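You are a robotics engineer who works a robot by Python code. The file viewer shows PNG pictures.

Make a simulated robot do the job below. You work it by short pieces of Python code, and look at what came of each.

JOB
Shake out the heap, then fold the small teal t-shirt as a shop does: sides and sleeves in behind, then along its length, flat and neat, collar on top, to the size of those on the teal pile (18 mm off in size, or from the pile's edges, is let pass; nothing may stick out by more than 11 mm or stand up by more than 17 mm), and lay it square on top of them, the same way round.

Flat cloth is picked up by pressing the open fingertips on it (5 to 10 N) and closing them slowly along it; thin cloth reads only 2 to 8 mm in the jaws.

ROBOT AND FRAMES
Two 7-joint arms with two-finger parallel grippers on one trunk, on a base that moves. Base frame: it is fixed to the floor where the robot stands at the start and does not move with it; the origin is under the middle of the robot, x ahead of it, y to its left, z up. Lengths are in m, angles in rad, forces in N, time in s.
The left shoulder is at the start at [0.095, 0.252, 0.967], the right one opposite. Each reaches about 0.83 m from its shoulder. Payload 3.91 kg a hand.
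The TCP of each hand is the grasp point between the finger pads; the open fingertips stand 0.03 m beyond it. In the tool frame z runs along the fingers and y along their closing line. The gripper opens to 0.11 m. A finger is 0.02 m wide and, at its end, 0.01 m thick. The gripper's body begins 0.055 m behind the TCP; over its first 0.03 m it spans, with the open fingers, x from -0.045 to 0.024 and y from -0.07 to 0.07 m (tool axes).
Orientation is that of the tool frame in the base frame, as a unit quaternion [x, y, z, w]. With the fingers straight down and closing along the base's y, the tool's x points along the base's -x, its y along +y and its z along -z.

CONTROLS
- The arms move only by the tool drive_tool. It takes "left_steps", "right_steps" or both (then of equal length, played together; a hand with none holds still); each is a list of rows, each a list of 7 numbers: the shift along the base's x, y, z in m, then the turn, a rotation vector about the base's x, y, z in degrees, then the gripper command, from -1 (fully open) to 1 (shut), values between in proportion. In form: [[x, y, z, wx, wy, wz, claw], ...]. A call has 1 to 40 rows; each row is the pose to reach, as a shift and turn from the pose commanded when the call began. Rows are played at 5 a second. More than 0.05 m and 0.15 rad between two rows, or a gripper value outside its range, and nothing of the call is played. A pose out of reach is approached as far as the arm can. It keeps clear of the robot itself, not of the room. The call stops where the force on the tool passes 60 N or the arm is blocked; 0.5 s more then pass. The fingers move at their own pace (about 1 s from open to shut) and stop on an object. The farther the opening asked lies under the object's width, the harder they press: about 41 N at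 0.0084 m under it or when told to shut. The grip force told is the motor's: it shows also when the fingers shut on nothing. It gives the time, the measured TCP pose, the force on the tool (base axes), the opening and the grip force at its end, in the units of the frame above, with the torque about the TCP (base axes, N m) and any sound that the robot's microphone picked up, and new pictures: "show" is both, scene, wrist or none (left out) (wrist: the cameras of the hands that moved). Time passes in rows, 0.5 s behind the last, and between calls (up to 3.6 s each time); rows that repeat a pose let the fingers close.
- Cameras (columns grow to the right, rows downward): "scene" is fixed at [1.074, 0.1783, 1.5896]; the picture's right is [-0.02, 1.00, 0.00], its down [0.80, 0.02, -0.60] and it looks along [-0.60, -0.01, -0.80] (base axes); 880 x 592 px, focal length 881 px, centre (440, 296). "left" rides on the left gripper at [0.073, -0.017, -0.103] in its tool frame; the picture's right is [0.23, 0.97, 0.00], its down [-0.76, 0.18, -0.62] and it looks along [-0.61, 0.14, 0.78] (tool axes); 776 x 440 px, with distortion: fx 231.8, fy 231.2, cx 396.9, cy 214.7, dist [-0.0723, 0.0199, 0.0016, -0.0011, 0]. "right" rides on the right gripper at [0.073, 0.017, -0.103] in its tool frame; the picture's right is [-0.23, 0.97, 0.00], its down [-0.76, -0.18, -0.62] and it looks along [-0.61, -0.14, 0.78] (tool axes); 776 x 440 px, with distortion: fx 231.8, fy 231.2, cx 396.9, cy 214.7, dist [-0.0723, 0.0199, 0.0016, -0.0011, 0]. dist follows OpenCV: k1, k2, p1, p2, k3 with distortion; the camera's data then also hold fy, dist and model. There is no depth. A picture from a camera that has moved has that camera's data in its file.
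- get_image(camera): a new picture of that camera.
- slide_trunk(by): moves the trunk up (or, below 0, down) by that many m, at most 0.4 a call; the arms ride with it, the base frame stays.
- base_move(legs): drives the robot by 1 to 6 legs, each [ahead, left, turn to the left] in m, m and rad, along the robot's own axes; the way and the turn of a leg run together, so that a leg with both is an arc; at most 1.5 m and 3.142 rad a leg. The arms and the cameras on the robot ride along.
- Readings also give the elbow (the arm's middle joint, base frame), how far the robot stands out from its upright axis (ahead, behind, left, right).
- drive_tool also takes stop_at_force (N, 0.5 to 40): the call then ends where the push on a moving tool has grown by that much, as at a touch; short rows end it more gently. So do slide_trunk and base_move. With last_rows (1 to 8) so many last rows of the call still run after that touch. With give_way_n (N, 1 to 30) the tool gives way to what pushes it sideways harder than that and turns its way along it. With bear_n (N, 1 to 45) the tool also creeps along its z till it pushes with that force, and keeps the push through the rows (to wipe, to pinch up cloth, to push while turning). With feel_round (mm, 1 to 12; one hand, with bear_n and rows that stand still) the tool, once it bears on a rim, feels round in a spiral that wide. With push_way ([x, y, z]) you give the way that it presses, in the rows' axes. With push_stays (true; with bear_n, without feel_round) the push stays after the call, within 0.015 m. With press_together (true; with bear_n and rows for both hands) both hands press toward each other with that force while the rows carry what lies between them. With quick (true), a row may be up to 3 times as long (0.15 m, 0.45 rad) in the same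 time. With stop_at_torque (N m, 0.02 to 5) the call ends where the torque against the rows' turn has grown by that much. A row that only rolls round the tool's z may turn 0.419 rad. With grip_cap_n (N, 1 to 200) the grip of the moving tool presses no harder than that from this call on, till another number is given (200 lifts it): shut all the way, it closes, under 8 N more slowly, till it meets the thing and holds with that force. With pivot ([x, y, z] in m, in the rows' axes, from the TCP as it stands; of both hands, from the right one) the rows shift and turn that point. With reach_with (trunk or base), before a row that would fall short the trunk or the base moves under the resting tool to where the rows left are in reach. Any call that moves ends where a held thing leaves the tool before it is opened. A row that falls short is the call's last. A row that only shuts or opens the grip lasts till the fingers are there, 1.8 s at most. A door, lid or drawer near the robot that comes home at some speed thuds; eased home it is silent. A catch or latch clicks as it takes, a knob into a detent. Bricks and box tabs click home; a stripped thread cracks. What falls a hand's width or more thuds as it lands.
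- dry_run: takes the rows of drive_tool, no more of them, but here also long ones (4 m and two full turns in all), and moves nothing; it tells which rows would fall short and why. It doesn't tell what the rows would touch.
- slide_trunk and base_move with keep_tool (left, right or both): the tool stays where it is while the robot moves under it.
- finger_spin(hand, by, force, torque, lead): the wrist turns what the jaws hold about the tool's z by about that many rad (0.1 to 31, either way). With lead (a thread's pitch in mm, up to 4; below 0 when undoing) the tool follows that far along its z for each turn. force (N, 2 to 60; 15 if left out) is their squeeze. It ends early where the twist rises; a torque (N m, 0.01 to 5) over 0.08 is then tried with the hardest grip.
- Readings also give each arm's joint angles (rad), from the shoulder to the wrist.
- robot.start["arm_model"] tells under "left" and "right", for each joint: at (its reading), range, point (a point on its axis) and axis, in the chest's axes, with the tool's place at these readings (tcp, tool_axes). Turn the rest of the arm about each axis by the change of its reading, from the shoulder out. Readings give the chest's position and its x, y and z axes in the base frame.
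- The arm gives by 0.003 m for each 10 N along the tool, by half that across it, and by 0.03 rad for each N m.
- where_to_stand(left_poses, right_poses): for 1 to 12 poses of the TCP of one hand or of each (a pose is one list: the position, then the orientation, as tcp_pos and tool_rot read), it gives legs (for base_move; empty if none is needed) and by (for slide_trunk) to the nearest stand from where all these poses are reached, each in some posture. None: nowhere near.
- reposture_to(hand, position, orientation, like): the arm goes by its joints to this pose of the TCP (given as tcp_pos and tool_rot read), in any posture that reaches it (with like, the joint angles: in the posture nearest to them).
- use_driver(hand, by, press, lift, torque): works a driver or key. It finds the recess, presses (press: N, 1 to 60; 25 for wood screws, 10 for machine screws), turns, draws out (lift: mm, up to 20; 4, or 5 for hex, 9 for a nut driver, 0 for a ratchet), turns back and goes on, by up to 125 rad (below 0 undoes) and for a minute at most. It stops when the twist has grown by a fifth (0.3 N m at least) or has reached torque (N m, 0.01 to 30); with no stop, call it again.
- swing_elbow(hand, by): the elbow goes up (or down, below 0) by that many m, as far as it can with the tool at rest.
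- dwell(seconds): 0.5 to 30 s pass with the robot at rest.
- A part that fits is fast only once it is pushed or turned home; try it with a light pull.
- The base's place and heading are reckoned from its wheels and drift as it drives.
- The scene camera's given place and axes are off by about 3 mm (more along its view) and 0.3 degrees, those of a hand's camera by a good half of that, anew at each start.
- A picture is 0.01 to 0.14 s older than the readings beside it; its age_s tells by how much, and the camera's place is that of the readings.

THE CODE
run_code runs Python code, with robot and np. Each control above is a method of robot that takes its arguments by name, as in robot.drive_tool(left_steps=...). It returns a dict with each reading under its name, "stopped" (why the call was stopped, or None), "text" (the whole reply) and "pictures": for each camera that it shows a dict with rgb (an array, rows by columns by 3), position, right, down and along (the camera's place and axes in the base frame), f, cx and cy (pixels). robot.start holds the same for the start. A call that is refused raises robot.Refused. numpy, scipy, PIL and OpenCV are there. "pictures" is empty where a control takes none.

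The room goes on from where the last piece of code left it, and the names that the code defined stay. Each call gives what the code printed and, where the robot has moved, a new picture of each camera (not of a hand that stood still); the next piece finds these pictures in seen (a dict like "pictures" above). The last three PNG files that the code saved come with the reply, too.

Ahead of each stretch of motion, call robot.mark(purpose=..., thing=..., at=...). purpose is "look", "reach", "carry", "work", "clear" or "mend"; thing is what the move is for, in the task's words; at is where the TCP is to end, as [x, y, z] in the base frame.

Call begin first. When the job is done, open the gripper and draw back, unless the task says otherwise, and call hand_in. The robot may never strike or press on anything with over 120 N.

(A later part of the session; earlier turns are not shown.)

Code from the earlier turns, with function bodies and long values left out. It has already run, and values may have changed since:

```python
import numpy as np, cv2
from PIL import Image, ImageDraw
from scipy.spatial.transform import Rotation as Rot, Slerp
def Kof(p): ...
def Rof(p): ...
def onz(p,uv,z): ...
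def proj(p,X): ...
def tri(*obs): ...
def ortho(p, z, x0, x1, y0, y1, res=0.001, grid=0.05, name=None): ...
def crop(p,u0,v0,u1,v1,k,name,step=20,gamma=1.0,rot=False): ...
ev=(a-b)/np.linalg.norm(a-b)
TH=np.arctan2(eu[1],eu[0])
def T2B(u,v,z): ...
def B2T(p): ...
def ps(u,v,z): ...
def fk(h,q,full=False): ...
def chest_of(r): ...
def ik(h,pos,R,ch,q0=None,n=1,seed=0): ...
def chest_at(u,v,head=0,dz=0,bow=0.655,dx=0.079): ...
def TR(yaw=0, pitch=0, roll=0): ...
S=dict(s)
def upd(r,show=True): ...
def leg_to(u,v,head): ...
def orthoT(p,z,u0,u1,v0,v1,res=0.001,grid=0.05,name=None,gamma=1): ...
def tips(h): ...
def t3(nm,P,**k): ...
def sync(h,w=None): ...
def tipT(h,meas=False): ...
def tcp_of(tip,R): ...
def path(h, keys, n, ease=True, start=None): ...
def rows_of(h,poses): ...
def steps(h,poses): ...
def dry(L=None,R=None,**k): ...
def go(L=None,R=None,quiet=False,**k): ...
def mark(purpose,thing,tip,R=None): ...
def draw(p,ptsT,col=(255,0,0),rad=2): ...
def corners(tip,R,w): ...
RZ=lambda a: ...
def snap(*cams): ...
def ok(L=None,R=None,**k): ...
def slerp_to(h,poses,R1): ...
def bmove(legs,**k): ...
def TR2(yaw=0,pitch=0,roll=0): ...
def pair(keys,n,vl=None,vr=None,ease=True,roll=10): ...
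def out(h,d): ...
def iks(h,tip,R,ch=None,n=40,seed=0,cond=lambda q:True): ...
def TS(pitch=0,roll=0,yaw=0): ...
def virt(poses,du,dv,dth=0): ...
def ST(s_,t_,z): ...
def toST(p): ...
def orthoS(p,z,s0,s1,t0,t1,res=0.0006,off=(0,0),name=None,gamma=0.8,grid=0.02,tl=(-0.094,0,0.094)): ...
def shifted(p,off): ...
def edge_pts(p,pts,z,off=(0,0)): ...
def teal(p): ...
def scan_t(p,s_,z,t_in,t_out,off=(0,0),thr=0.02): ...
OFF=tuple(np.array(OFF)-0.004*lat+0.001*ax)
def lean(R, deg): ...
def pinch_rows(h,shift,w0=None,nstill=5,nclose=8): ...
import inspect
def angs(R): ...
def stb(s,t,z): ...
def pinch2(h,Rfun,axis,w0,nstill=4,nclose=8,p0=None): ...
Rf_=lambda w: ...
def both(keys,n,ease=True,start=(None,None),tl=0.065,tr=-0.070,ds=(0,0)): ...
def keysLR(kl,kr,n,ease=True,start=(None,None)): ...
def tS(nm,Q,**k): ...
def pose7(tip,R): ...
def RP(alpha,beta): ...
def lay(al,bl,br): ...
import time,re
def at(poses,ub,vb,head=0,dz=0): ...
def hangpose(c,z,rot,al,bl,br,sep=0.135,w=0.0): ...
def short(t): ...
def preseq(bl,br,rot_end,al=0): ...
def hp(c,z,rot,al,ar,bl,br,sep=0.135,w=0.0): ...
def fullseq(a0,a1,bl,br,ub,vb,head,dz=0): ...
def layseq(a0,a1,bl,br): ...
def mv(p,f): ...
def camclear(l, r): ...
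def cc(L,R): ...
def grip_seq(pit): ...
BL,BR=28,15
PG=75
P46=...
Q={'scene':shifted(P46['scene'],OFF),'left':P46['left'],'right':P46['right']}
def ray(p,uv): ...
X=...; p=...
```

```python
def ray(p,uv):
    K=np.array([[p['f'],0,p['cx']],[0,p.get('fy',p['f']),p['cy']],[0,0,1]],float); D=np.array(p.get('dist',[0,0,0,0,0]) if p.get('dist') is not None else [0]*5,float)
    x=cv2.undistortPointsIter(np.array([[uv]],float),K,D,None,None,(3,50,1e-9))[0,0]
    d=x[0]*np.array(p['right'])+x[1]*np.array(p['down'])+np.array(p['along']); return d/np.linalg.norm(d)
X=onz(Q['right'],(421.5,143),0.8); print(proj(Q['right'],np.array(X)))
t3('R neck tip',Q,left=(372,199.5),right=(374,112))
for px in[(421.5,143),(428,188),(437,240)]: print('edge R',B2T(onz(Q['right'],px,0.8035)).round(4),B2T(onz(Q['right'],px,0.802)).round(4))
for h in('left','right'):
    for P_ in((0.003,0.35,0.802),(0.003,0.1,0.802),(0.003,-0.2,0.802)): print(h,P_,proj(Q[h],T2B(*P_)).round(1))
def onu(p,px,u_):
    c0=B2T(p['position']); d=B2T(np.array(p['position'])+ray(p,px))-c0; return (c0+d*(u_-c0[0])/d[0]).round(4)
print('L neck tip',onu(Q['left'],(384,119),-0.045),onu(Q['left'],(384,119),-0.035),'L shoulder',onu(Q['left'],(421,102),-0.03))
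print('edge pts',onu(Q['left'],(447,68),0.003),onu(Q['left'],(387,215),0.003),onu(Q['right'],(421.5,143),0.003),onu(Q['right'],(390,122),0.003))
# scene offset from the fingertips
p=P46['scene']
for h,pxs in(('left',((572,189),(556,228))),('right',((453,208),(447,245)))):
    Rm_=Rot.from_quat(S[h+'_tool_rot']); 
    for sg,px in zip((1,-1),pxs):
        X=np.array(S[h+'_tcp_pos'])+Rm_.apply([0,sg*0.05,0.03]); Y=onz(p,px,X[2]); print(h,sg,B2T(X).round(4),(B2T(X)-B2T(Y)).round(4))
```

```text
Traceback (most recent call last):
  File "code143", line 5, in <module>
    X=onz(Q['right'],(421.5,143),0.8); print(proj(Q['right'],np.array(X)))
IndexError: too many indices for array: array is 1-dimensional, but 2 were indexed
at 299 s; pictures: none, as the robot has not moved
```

```python
def onz(p,uv,z):
    d=ray(p,uv); c=np.array(p['position']); return c+d*(z-c[2])/d[2]
def tri(*obs):
    A=np.zeros((3,3));b=np.zeros(3)
    for p,uv in obs:
        d=ray(p,uv);M=np.eye(3)-np.outer(d,d);A+=M;b+=M@np.array(p['position'])
    X=np.linalg.solve(A,b)
    return X,[round(float(np.linalg.norm(np.cross(ray(p,uv),X-np.array(p['position'])))),4) for p,uv in obs]
X=onz(Q['right'],(421.5,143),0.8); print(proj(Q['right'],np.array(X)))
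t3('R neck tip',Q,left=(372,199.5),right=(374,112))
for px in[(421.5,143),(428,188),(437,240)]: print('edge R',B2T(onz(Q['right'],px,0.8035)).round(4),B2T(onz(Q['right'],px,0.802)).round(4))
def onu(p,px,u_):
    c0=B2T(p['position']); d=B2T(np.array(p['position'])+ray(p,px))-c0; return (c0+d*(u_-c0[0])/d[0]).round(4)
print('L neck tip',onu(Q['left'],(384,119),-0.045),onu(Q['left'],(384,119),-0.035),'L shoulder',onu(Q['left'],(421,102),-0.03))
print('edge pts',onu(Q['left'],(447,68),0.003),onu(Q['left'],(387,215),0.003),onu(Q['right'],(421.5,143),0.003),onu(Q['right'],(390,122),0.003))
p=P46['scene']
for h,pxs in(('left',((572,189),(556,228))),('right',((453,208),(447,245)))):
    Rm_=Rot.from_quat(S[h+'_tool_rot']); 
    for sg,px in zip((1,-1),pxs):
        X=np.array(S[h+'_tcp_pos'])+Rm_.apply([0,sg*0.05,0.03]); Y=onz(p,px,X[2]); print(h,sg,B2T(X).round(4),(B2T(X)-B2T(Y)).round(4))
```

```text
[421.49   142.9996]
R neck tip [-0.0513  0.1709  0.786 ] [0.0013, 0.0013]
edge R [-0.005   0.1088  0.8035] [0.0011 0.1041 0.802 ]
edge R [-0.0107  0.0506  0.8035] [-0.0049  0.044   0.802 ]
edge R [-0.0107 -0.0699  0.8035] [-0.0048 -0.0806  0.802 ]
L neck tip [-0.045   0.2823  0.7776] [-0.035   0.2723  0.7752] L shoulder [-0.03    0.2962  0.7969]
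edge pts [0.003  0.3062 0.8034] [0.003  0.0277 0.807 ] [0.003  0.1026 0.8015] [0.003  0.1289 0.7752]
left 1 [-0.069   0.2791  0.8509] [ 0.0071 -0.0028  0.    ]
left -1 [-0.0947  0.2785  0.7542] [ 0.0077 -0.0028  0.    ]
right 1 [-0.0684  0.1426  0.8508] [0.0086 0.002  0.    ]
right -1 [-0.0944  0.1427  0.7543] [0.0104 0.0021 0.    ]
at 299 s; pictures: none, as the robot has not moved
```

```python
RLg=TR2(-90,PG,-BL); RRg=TR2(-90,PG,-BR)
gl=np.array([-0.010,0.280,0.802]); gr=np.array([-0.008,0.140,0.803])
L=path('left',[(1,gl,RLg,0.072)],6); R=path('right',[(1,gr,RRg,0.072)],6)
o,t=ok(L,R); print(o,t,steps('left',L),cc(L,R))
mark('reach','collar end of the folded t-shirt',gr,RRg)
r=go(L,R)
P47=snap('scene','left','right')
crop(P47['right'],290,40,520,250,5,'cr.png',gamma=0.6)
crop(P47['left'],290,40,540,260,4,'cl.png',gamma=0.5)
crop(P47['scene'],420,180,660,320,5,'cs.png',gamma=0.7)
```

```text
True every row is in reach (np.float64(0.015301844506872402), 3.597533769998862e-16) 0.0152
left tip [-0.0096  0.2802  0.8019] err 0.0005 0.006 F [0.7, 0.2, 0.0] w 0.0711 gf 0.1 q [ 1.49  0.75 -1.76  1.97 -0.63 -0.85  0.37] elb [-0.28  0.66  0.97]
right tip [-0.0081  0.1396  0.8029] err 0.0004 0.002 F [0.3, -0.7, -0.1] w 0.0711 gf 0.0 q [ 2.07 -0.1  -2.44  1.74 -2.7   1.76  0.93] elb [-0.17 -0.    1.09]
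stopped: None ['time: 300.5', "left joints allow a turn about the tool's z of: [3.84, -5.061]", "right joints allow a turn about the tool's z of: [2.094, -4.014]"]
at 301 s; pictures: scene, right, left, cr.png, cl.png, cs.png
```

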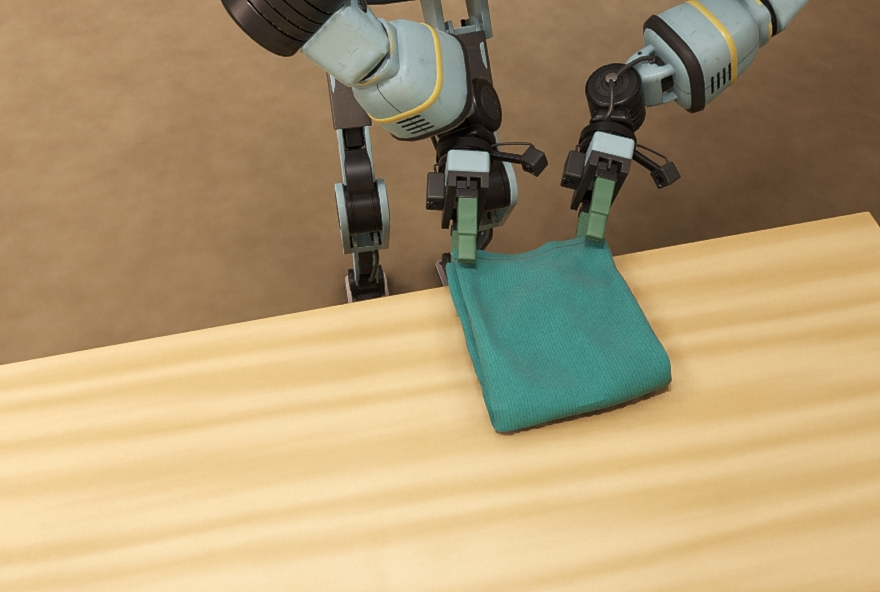

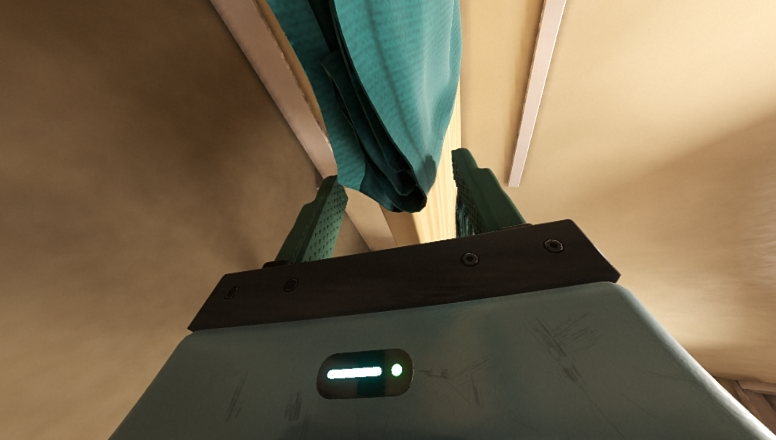

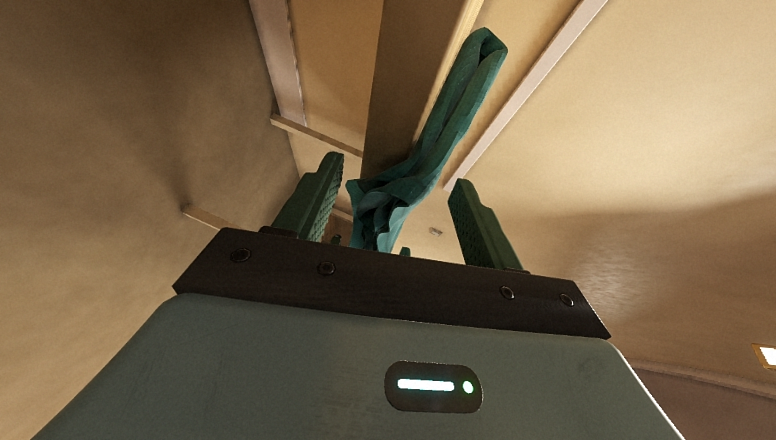

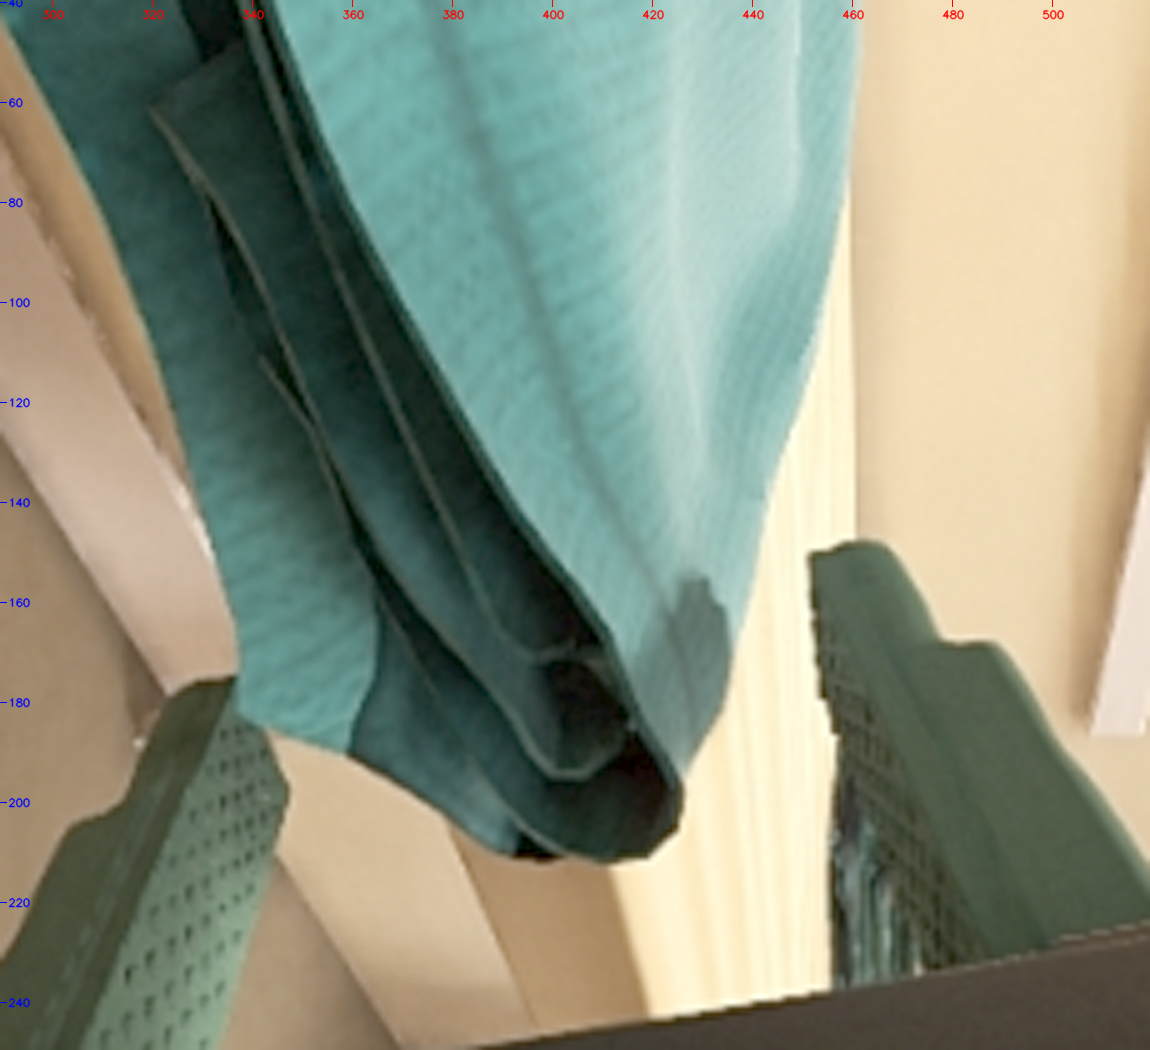

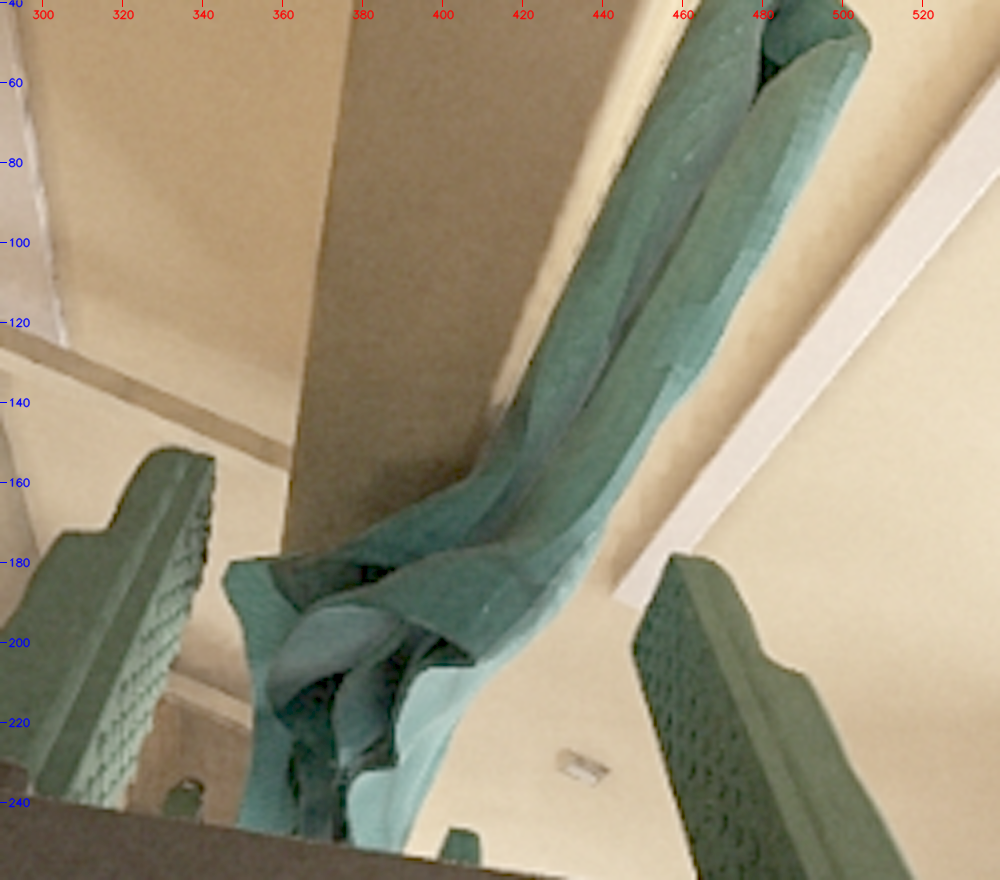

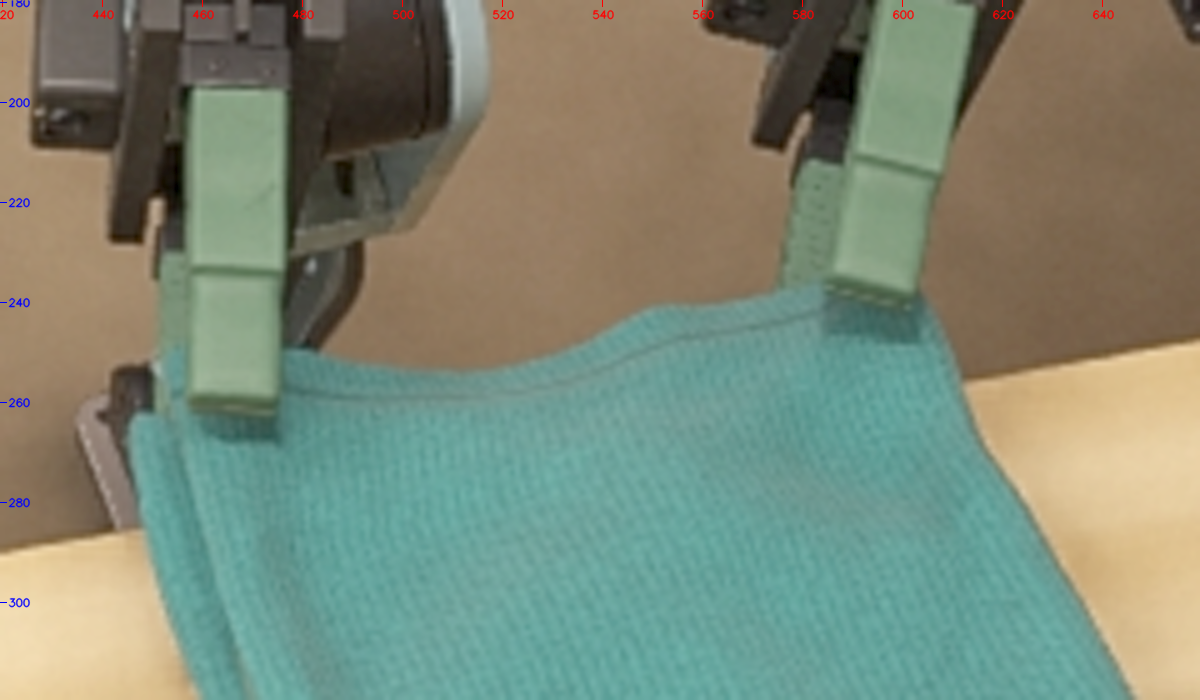

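```python
def t2(nm,h,a,b,A=None,B=None):
    X,e=tri(((A or P46)[h],a),((B or P47)[h],b)); q=Rot.from_quat(S[h+'_tool_rot']).inv().apply(X-np.array(S[h+'_tcp_pos']))
    print(nm,B2T(X).round(4),'tool',q.round(4),e)
t2('R neck tip','right',(374,112),(337,182))
t2('R collar base','right',(389,120.5),(359,190))
t2('R hem top corner','right',(439,126),(425.5,198))
t2('R hem low corner','right',(425,139),(410,212))
t2('R inner loop','right',(422,124),(403,195))
t2('R shoulder','right',(415,144),(396,211))
t2('R flap corner','right',(371,16),(320,61))
t2('L neck tip','left',(384,119),(345.5,183))
t2('L collar base','left',(396.5,110),(357,179.5))
t2('L hem top corner','left',(444.5,114),(408,205))
t2('L shoulder','left',(421,102),(388,181))
t2('L fold top','left',(516,18),(507,50))
# table edge lines, as planes through each camera
for h,a,b in(('right',((421.5,143),(437,240)),((411,213),(420,243))),('left',((447,68),(472,2)),((412,138),(450,38)))):
    ns=[];cs=[]
    for P_,pp in((P46,a),(P47,b)):
        n=np.cross(ray(P_[h],pp[0]),ray(P_[h],pp[1])); ns.append(n/np.linalg.norm(n)); cs.append(np.array(P_[h]['position']))
    v0=0.14 if h=='right' else 0.30
    A=np.array([ns[0],ns[1],np.r_[ev,0]]); bb=[ns[0]@cs[0],ns[1]@cs[1],np.r_[ev,0]@T2B(0,v0,0)]
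    print(h,'edge',B2T(np.linalg.solve(A,bb)).round(4))
```

```text
R neck tip [-0.0339  0.1618  0.7793] tool [ 0.0165 -0.0295  0.006 ] [0.0003, 0.0003]
R collar base [-0.0311  0.1518  0.7878] tool [ 0.007  -0.0205  0.0092] [0.0002, 0.0002]
R hem top corner [-0.0282  0.1418  0.8248] tool [-0.0044  0.0159  0.0052] [0.0002, 0.0002]
R hem low corner [-0.0323  0.1333  0.8141] tool [-0.0129  0.0046  0.0063] [0.0005, 0.0005]
R inner loop [-0.0289  0.145   0.8122] tool [-0.0006  0.0036  0.0069] [0.0001, 0.0001]
R shoulder [-0.0254  0.1239  0.8025] tool [-0.0195 -0.0048  0.018 ] [0.0003, 0.0003]
R flap corner [-0.0153  0.2147  0.7891] tool [ 0.0716 -0.0153  0.0072] [0.0002, 0.0002]
L neck tip [-0.0172  0.2547  0.7701] tool [-0.022  -0.0328  0.0426] [0.0007, 0.0007]
L collar base [-0.0205  0.2724  0.7796] tool [-0.0091 -0.0243  0.0294] [0.0004, 0.0004]
L hem top corner [-0.039   0.3025  0.8147] tool [ 0.0049  0.0049 -0.0084] [0.0, 0.0]
L shoulder [-0.0236  0.2912  0.7979] tool [ 0.0039 -0.0074  0.0138] [0.0015, 0.0015]
L fold top [0.1664 0.2964 0.8478] tool [0.0882 0.0894 0.1626] [0.0003, 0.0003]
right edge [-0.006  0.14   0.804]
left edge [-0.1346  0.3     0.8103]
at 301 s; pictures: none, as the robot has not moved
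```

```python
cs_,sn_=np.cos(np.radians(PG)),np.sin(np.radians(PG))
def scoop(v,du,Rg):
    F=[(-0.0145,0.7675,0.072),(-0.015,0.775,0.068),(-0.019,0.785,0.062),(-0.021,0.794,0.055),(-0.019,0.801,0.048),(-0.0145,0.804,0.04),(-0.0125,0.805,0.03),(-0.0125,0.805,0.02),(-0.0125,0.805,0.011)]
    rows=[(np.array([u+du+cs_*w/2,v,z+sn_*w/2]),Rg,w) for u,z,w in F]
    last=(np.array([-0.0125+du+cs_*0.004,v,0.805+sn_*0.004]),Rg,0.0)
    return rows+[last]*3
L=scoop(0.2825,0,RLg); R=scoop(0.1405,0.0015,RRg)
o,t=ok(L,R); print(o,t,steps('left',L),cc(L,R))
mark('work','collar end of the folded t-shirt: grip all layers',R[-1][0],RRg)
r=go(L,R)
P48=snap('scene','left','right')
crop(P48['right'],290,40,520,250,5,'cr.png',gamma=0.6)
crop(P48['left'],320,100,500,260,6,'cl.png',gamma=0.5)
crop(P48['scene'],420,180,660,320,5,'cs.png',gamma=0.7)
```

```text
True every row is in reach (np.float64(0.00855897818113334), 2.2204460492503136e-16) 0.0191
left tip [-0.0113  0.2823  0.8093] err 0.0004 0.006 F [1.0, 0.1, 2.4] w 0.0072 gf 27.2 q [ 1.51  0.77 -1.76  1.99 -0.62 -0.86  0.36] elb [-0.28  0.66  0.97]
right tip [-0.0096  0.1402  0.8099] err 0.0010 0.008 F [1.7, -0.9, 3.3] w 0.0061 gf 23.3 q [ 2.08 -0.1  -2.42  1.76 -2.69  1.78  0.92] elb [-0.17 -0.    1.1 ]
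stopped: None ['time: 303.0', "left joints allow a turn about the tool's z of: [3.84, -5.061]", "right joints allow a turn about the tool's z of: [2.269, -4.014]"]
at 303 s; pictures: scene, right, left, cr.png, cl.png, cs.png
```

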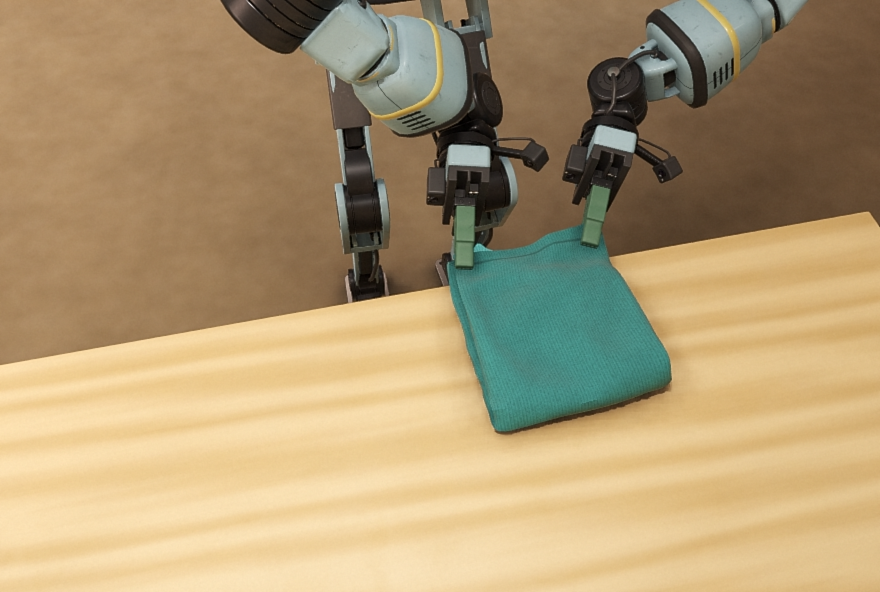

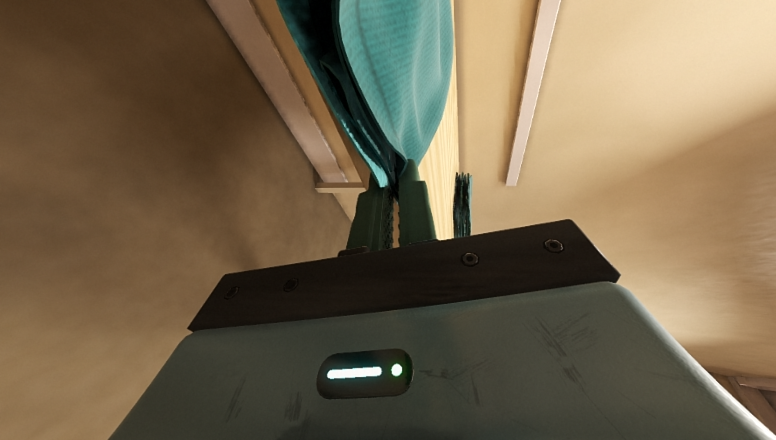

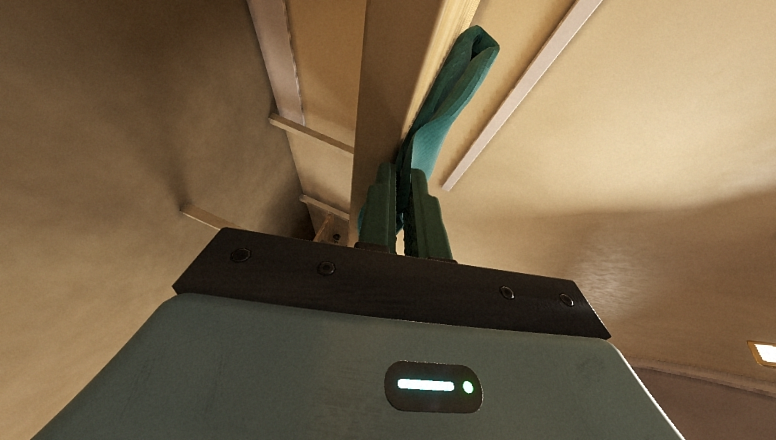

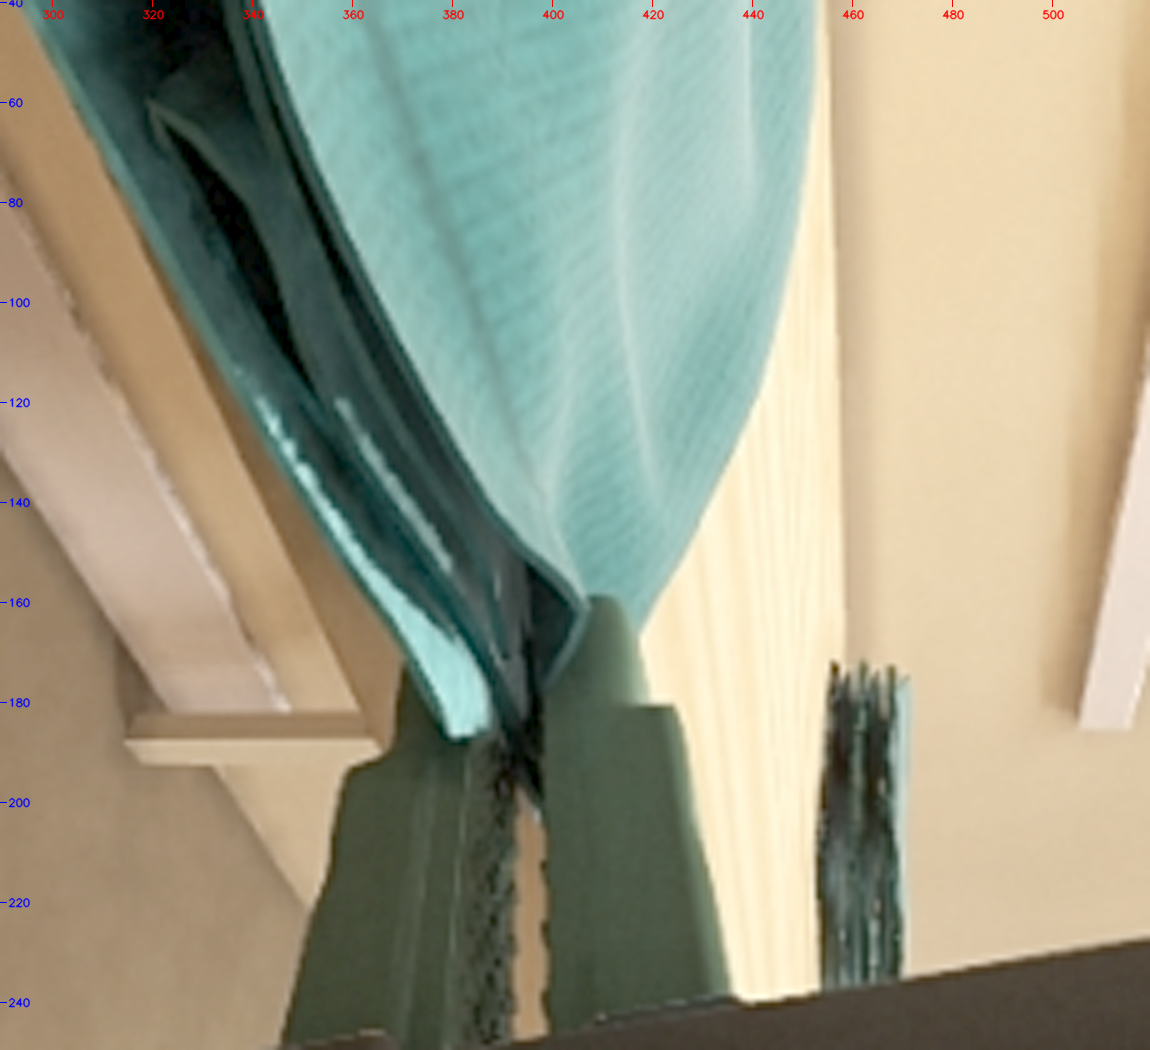

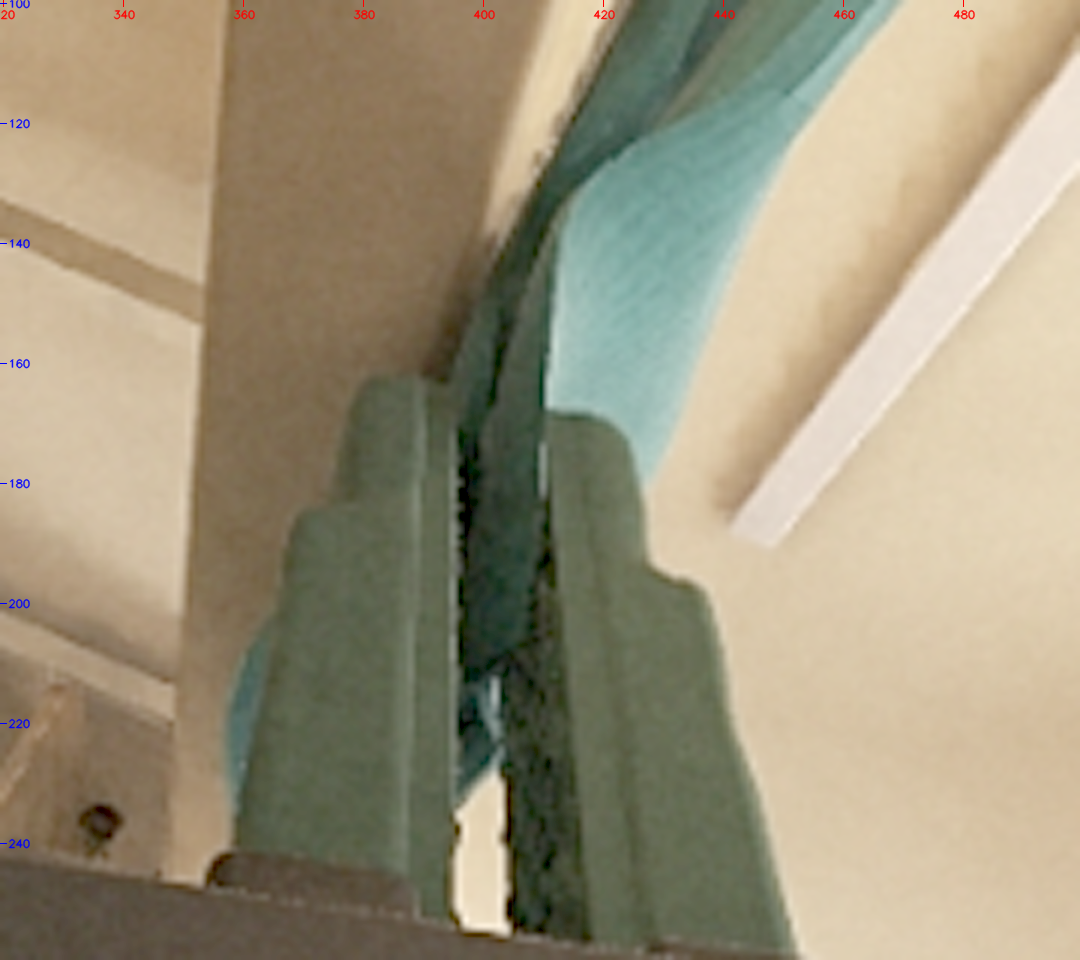

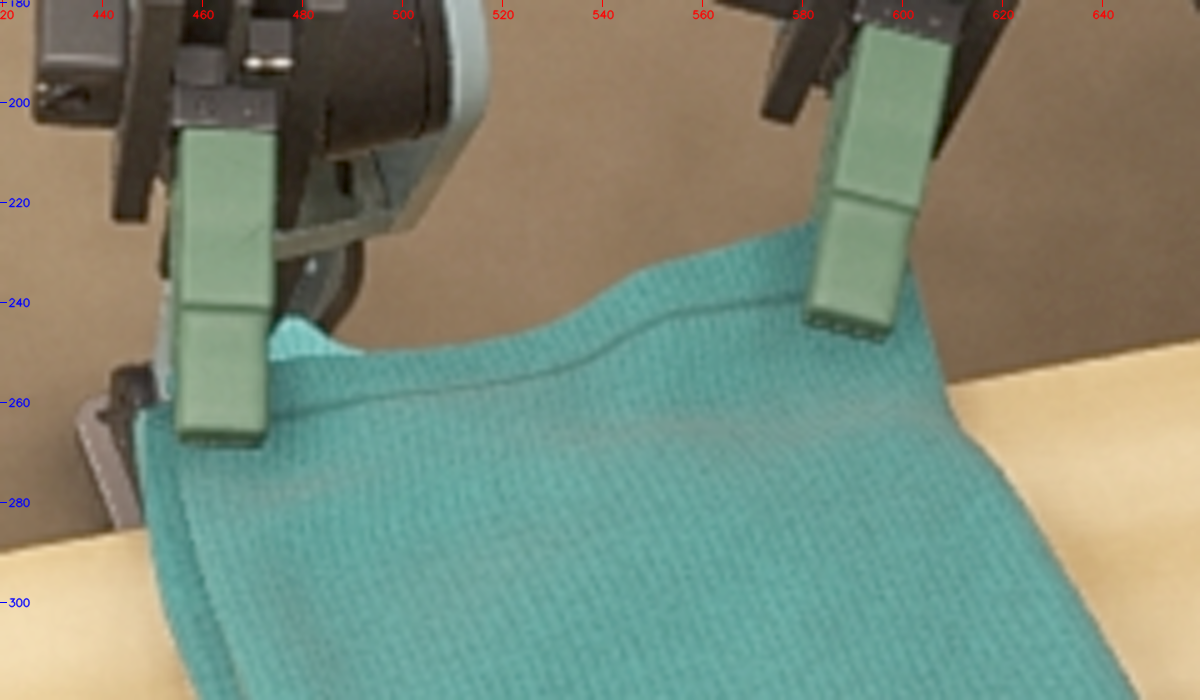

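```python
SEP=0.142; VC=0.2115
ks=[(0.25,-0.004,0.875,62),(0.6,0.004,0.985,32),(1,-0.01,1.10,0)]
def mk(ks,n,f_):
    ps=[(k[0],f_(*k[1:])) for k in ks]
    return path('left',[(f,*p[0]) for f,p in ps],n),path('right',[(f,*p[1]) for f,p in ps],n)
L,R=mk(ks,16,lambda u,z,p_: hp((u,VC),z,0,-p_,-p_,BL,BR,sep=SEP))
o,t=ok(L,R); print(o,t,steps('left',L),steps('right',R),cc(L,R))
if o:
    mark('carry','folded small teal t-shirt',R[-1][0],R[-1][1])
    r=go(L,R)
    P49=snap('scene','left','right')
    crop(P49['scene'],380,0,720,330,3,'cs.png',gamma=0.7)
    crop(P49['right'],260,0,520,250,4,'cr.png',gamma=0.6)
    crop(P49['left'],280,40,540,260,4,'cl.png',gamma=0.5)
```

```text
True every row is in reach (np.float64(0.02910791554386026), 0.12233487240528818) (np.float64(0.029360861326614338), 0.12233487240528815) 0.0192
left tip [-0.0097  0.283   1.1002] err 0.0007 0.003 F [0.2, 0.0, -0.4] w 0.0068 gf 25.3 q [ 2.48  0.56 -1.67  1.44  2.21 -1.36 -0.69] elb [-0.22  0.6   1.23]
right tip [-0.0106  0.1406  1.0996] err 0.0007 0.005 F [-0.3, 0.1, 0.1] w 0.0053 gf 41.2 q [ 2.56  0.05 -1.78  1.06 -1.21  1.88 -0.63] elb [-0.2  -0.04  1.27]
stopped: None ['time: 307.0', "left joints allow a turn about the tool's z of: [2.443, -4.014]", "right joints allow a turn about the tool's z of: [3.84, -2.269]"]
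at 307 s; pictures: scene, right, left, cs.png, cr.png, cl.png
```

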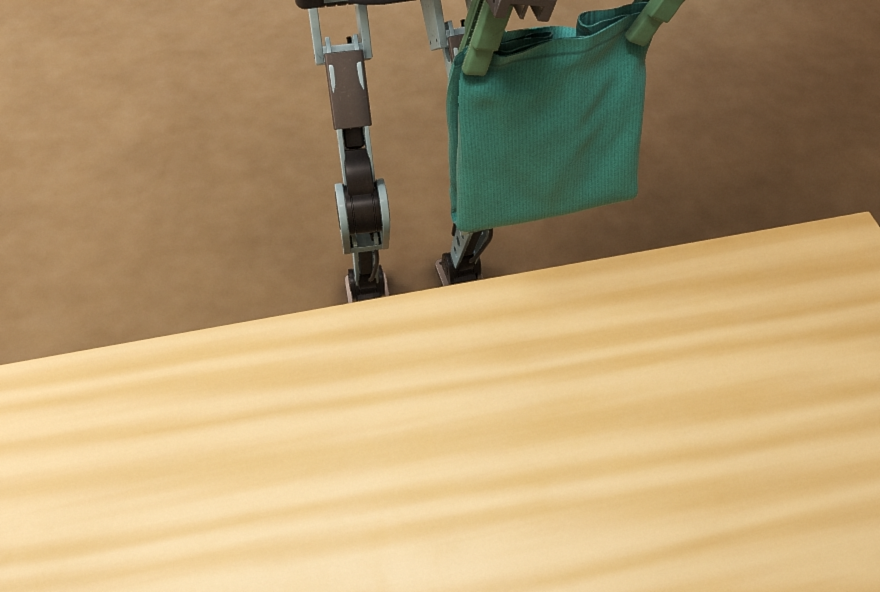

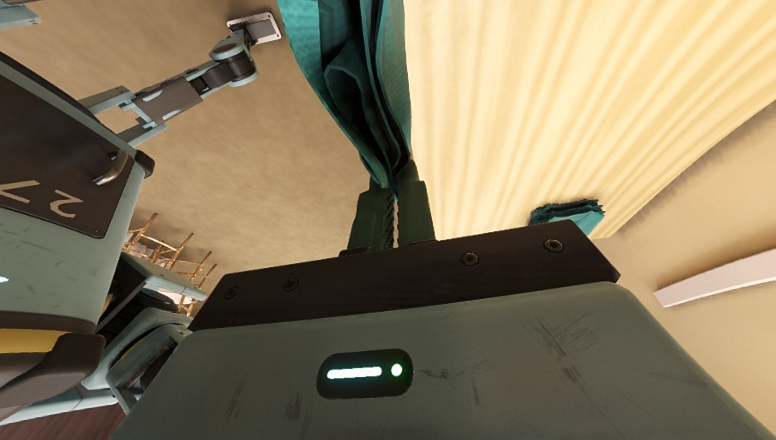

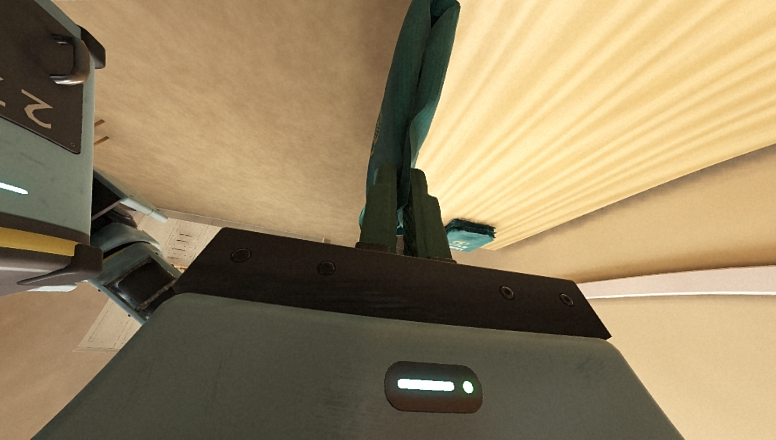

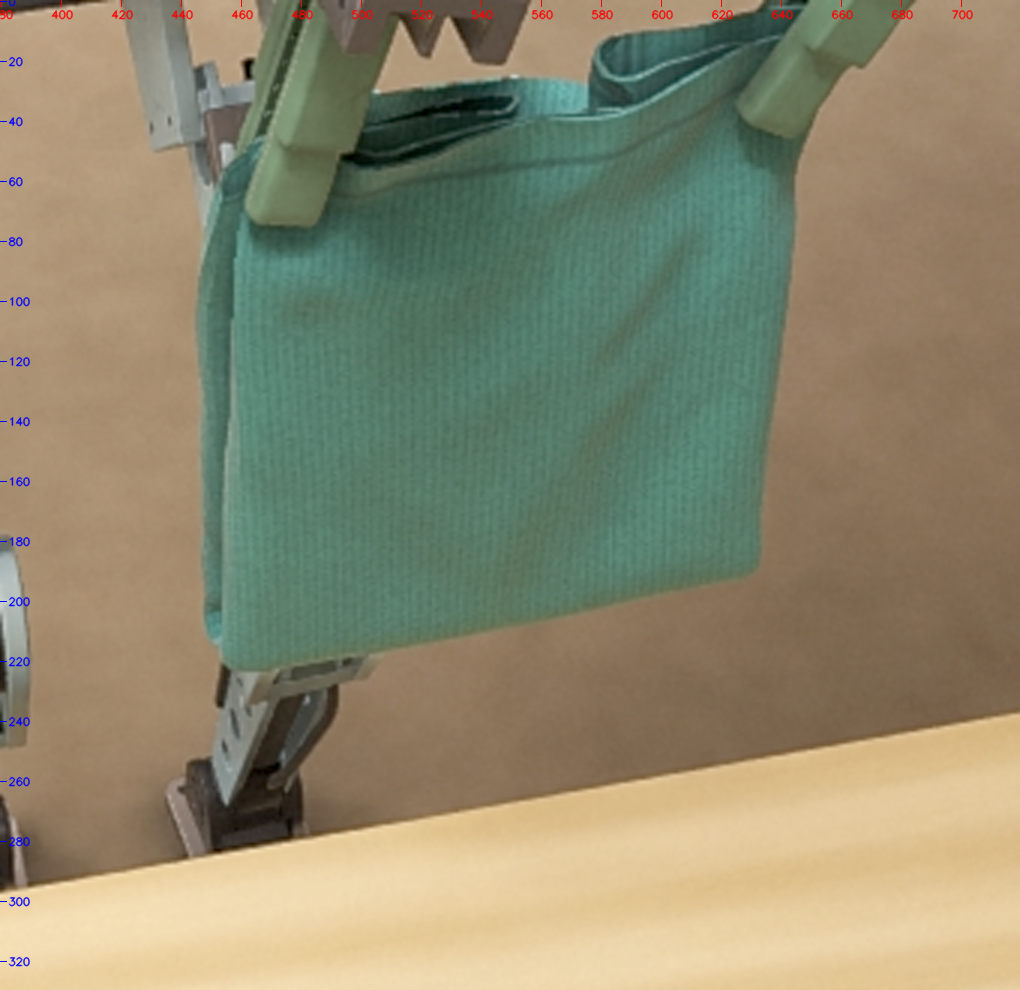

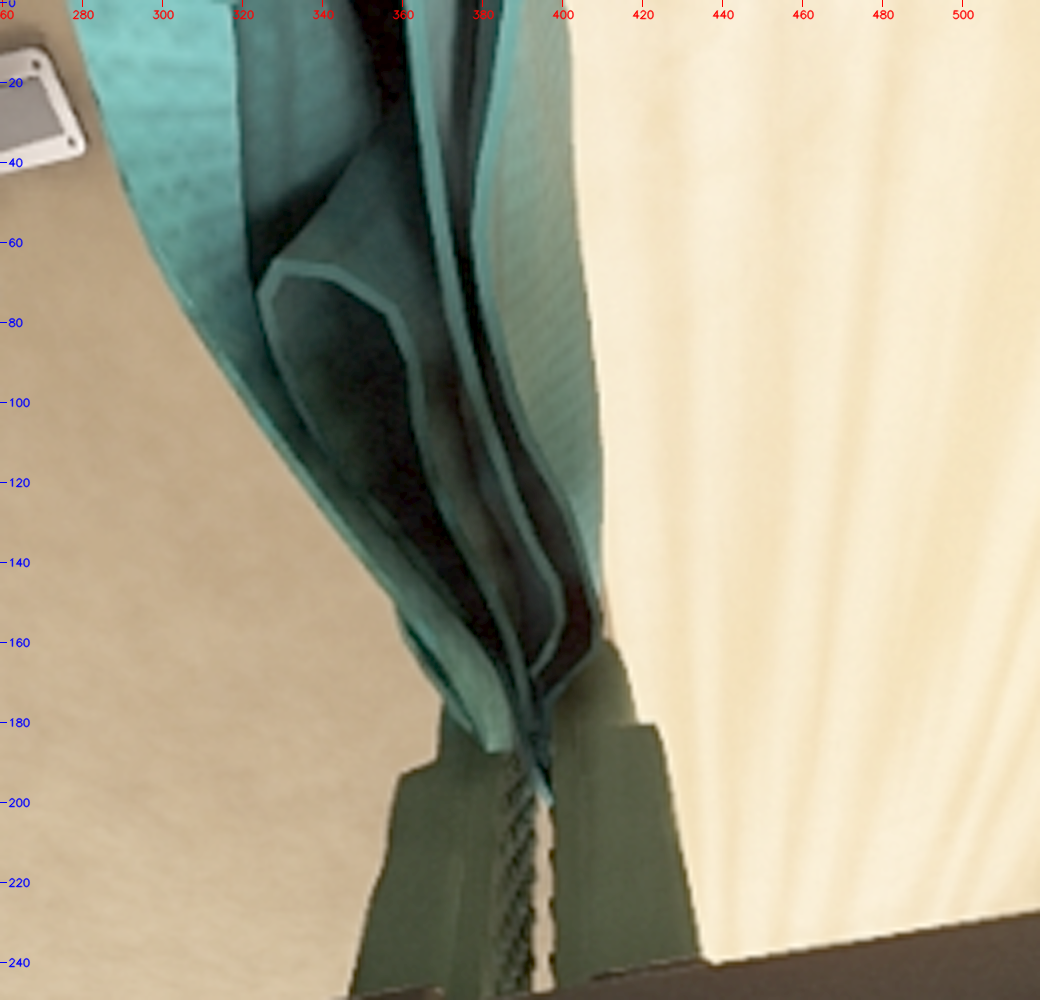

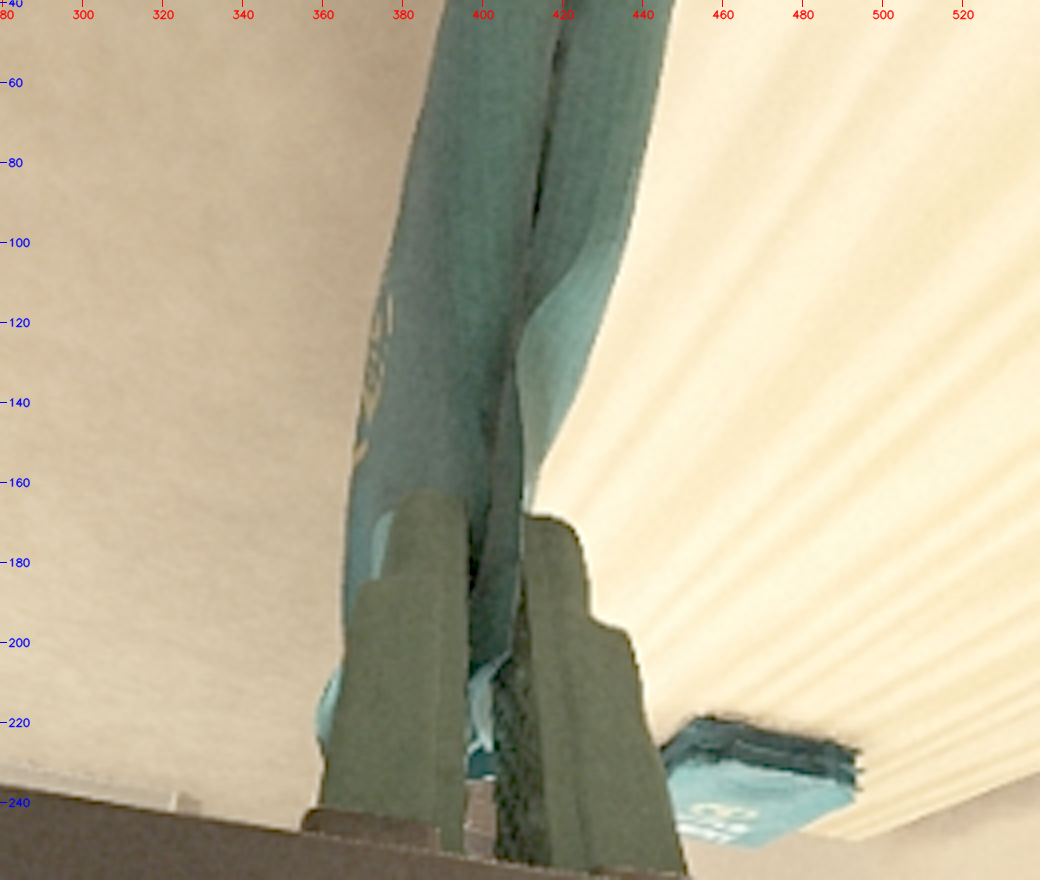

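```python
OFF2=(0.008,-0.0005); p=shifted(P49['scene'],OFF2)
print('finger tips',onu(p,(474,75),-0.001),onu(p,(635,41),-0.001))
print('bottom',onu(p,(456,222),0.0),onu(p,(545,208),0.0),onu(p,(632,189),0.0),'sides',onu(p,(445,110),-0.02),onu(p,(641,110),0.0))
x,y,hd=S['robot x, y, heading']; B0=B2T([x,y,0]); H0=np.degrees(hd-TH); print(B0,H0)
UC=0.421
def laykeys(ar1=42,al1=56):
    return [(-0.578,1.125,55,15),(-0.592,1.068,55,15),(-0.55,1.045,55,20),(-0.497,1.0,55,27),(-0.432,0.93,56,(27+2*ar1)/3),(-0.3835,0.879,al1,ar1)]
def layposes(ar1=42,al1=56):
    ps=[hp((UC,v),z,90,al,ar,BL,BR,sep=SEP) for v,z,al,ar in laykeys(ar1,al1)]
    ps.append([(p_-R_.apply([0,0,0.045]),R_,0.025) for p_,R_,w in ps[-1]])
    return [q[0] for q in ps],[q[1] for q in ps]
def turnseq(ub,vb,head,ar1=42,al1=56):
    l,r_=layposes(ar1,al1); l=at(l,ub,vb,head); r_=at(r_,ub,vb,head)
    ce=(l[0][0]+r_[0][0])/2; c0=(tipT('left')+tipT('right'))/2; ps=[]
    for f in(.25,.5,.75):
        c=c0*(1-f)+ce*f; ps.append(hp(c[:2],c[2],(90-head+H0)*f,55*f,15*f,BL,BR,sep=SEP))
    return [q[0] for q in ps]+l,[q[1] for q in ps]+r_
for head,ub in((5,-0.145),(12,-0.155),(20,-0.165)):
    res=[]
    for vb in(-0.27,-0.30,-0.33,-0.36):
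        vb-=0.005*head; l,r_=turnseq(ub,vb,head); o,t=ok(l,r_); res.append((round(vb,3),'OK' if o else [(a[0],b,c[-9:]) for a,b,c in short(t)]))
    print(head,ub,res,cc(l,r_))
```

```text
finger tips [-0.001   0.1403  1.0924] [-0.001   0.2867  1.1043]
bottom [0.     0.1267 0.9052] [0.     0.2233 0.9039] [0.     0.319  0.9111] sides [-0.02    0.1189  1.0407] [0.     0.3078 1.0221]
[-0.5658  0.1996  0.    ] -0.4764225785575478
5 -0.145 [(-0.295, [('l', '4, 5', "ot's body")]), (-0.325, 'OK'), (-0.355, 'OK'), (-0.385, [('r', '9, 10', "ot's body")])] 0.0193
12 -0.155 [(-0.33, [('l', '4, 5', "ot's body")]), (-0.36, 'OK'), (-0.39, 'OK'), (-0.42, 'OK')] 0.0193
20 -0.165 [(-0.37, [('l', '4, 5, 6', "ot's body")]), (-0.4, [('l', '4, 5', "ot's body")]), (-0.43, 'OK'), (-0.46, 'OK')] 0.0193
at 309 s; pictures: scene
```

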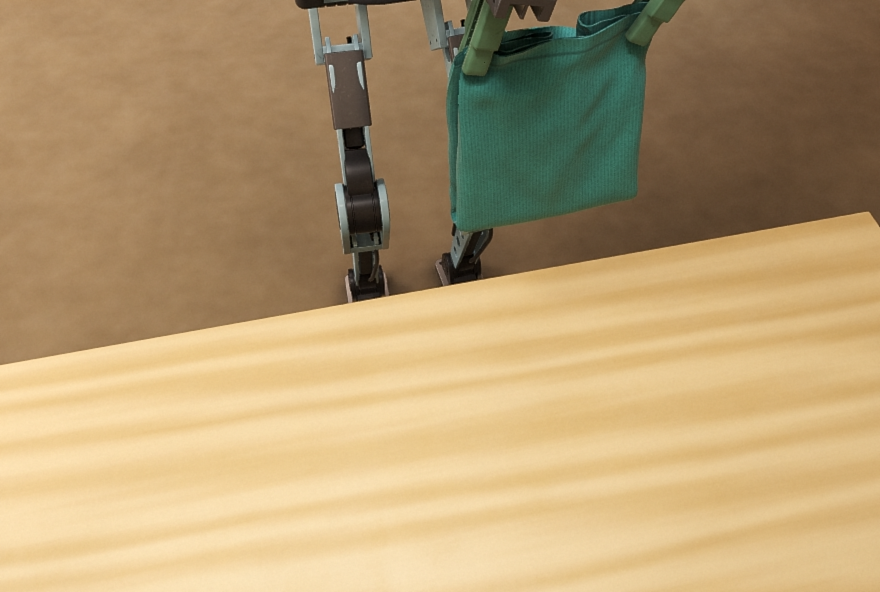

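```python
cands=[]
tgt=T2B(0.2,-0.9,0.9)
for k in [k for k in globals() if re.fullmatch(r'P\d+',k)]:
    v=globals()[k]
    if not isinstance(v,dict): continue
    for c in('left','right'):
        if c in v and isinstance(v[c],dict) and 'rgb' in v[c]:
            p=v[c]; d=tgt-np.array(p['position']); cosang=d@np.array(p['along'])/np.linalg.norm(d)
            if cosang>0.45:
                uv=proj(p,tgt)
                if 20<uv[0]<756 and 10<uv[1]<430 and not(uv[1]>225 and 130<uv[0]<660): cands.append((k,c,uv.round(0),round(float(np.linalg.norm(d)),2)))
for c in cands: print(c)
sel=sorted(cands,key=lambda c:c[3])[:4]
ims=[]
for k,c,uv,d in sel:
    p=globals()[k][c]; im=(255*(p['rgb']/255.)**0.7).astype(np.uint8).copy()
    for P_,col in(((0,-0.645,0.802),(255,0,0)),((0.71,-0.645,0.802),(255,0,0)),((0.1,-0.85,1.1),(0,0,255))):
        q=proj(p,T2B(*P_)); cv2.circle(im,(int(q[0]),int(q[1])),3,col,-1)
    cv2.putText(im,k+c,(5,430),0,0.6,(255,255,255),1); ims.append(im)
while len(ims)<4: ims.append(np.zeros_like(ims[0]))
Image.fromarray(np.vstack([np.hstack(ims[:2]),np.hstack(ims[2:])])).save('o.png')
```

```text
('P1', 'right', array([ 27., 211.]), 1.03)
('P4', 'left', array([388.,  31.]), 1.26)
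('P5', 'left', array([388.,  31.]), 1.26)
('P24', 'right', array([ 30., 348.]), 0.94)
at 309 s; pictures: o.png
```

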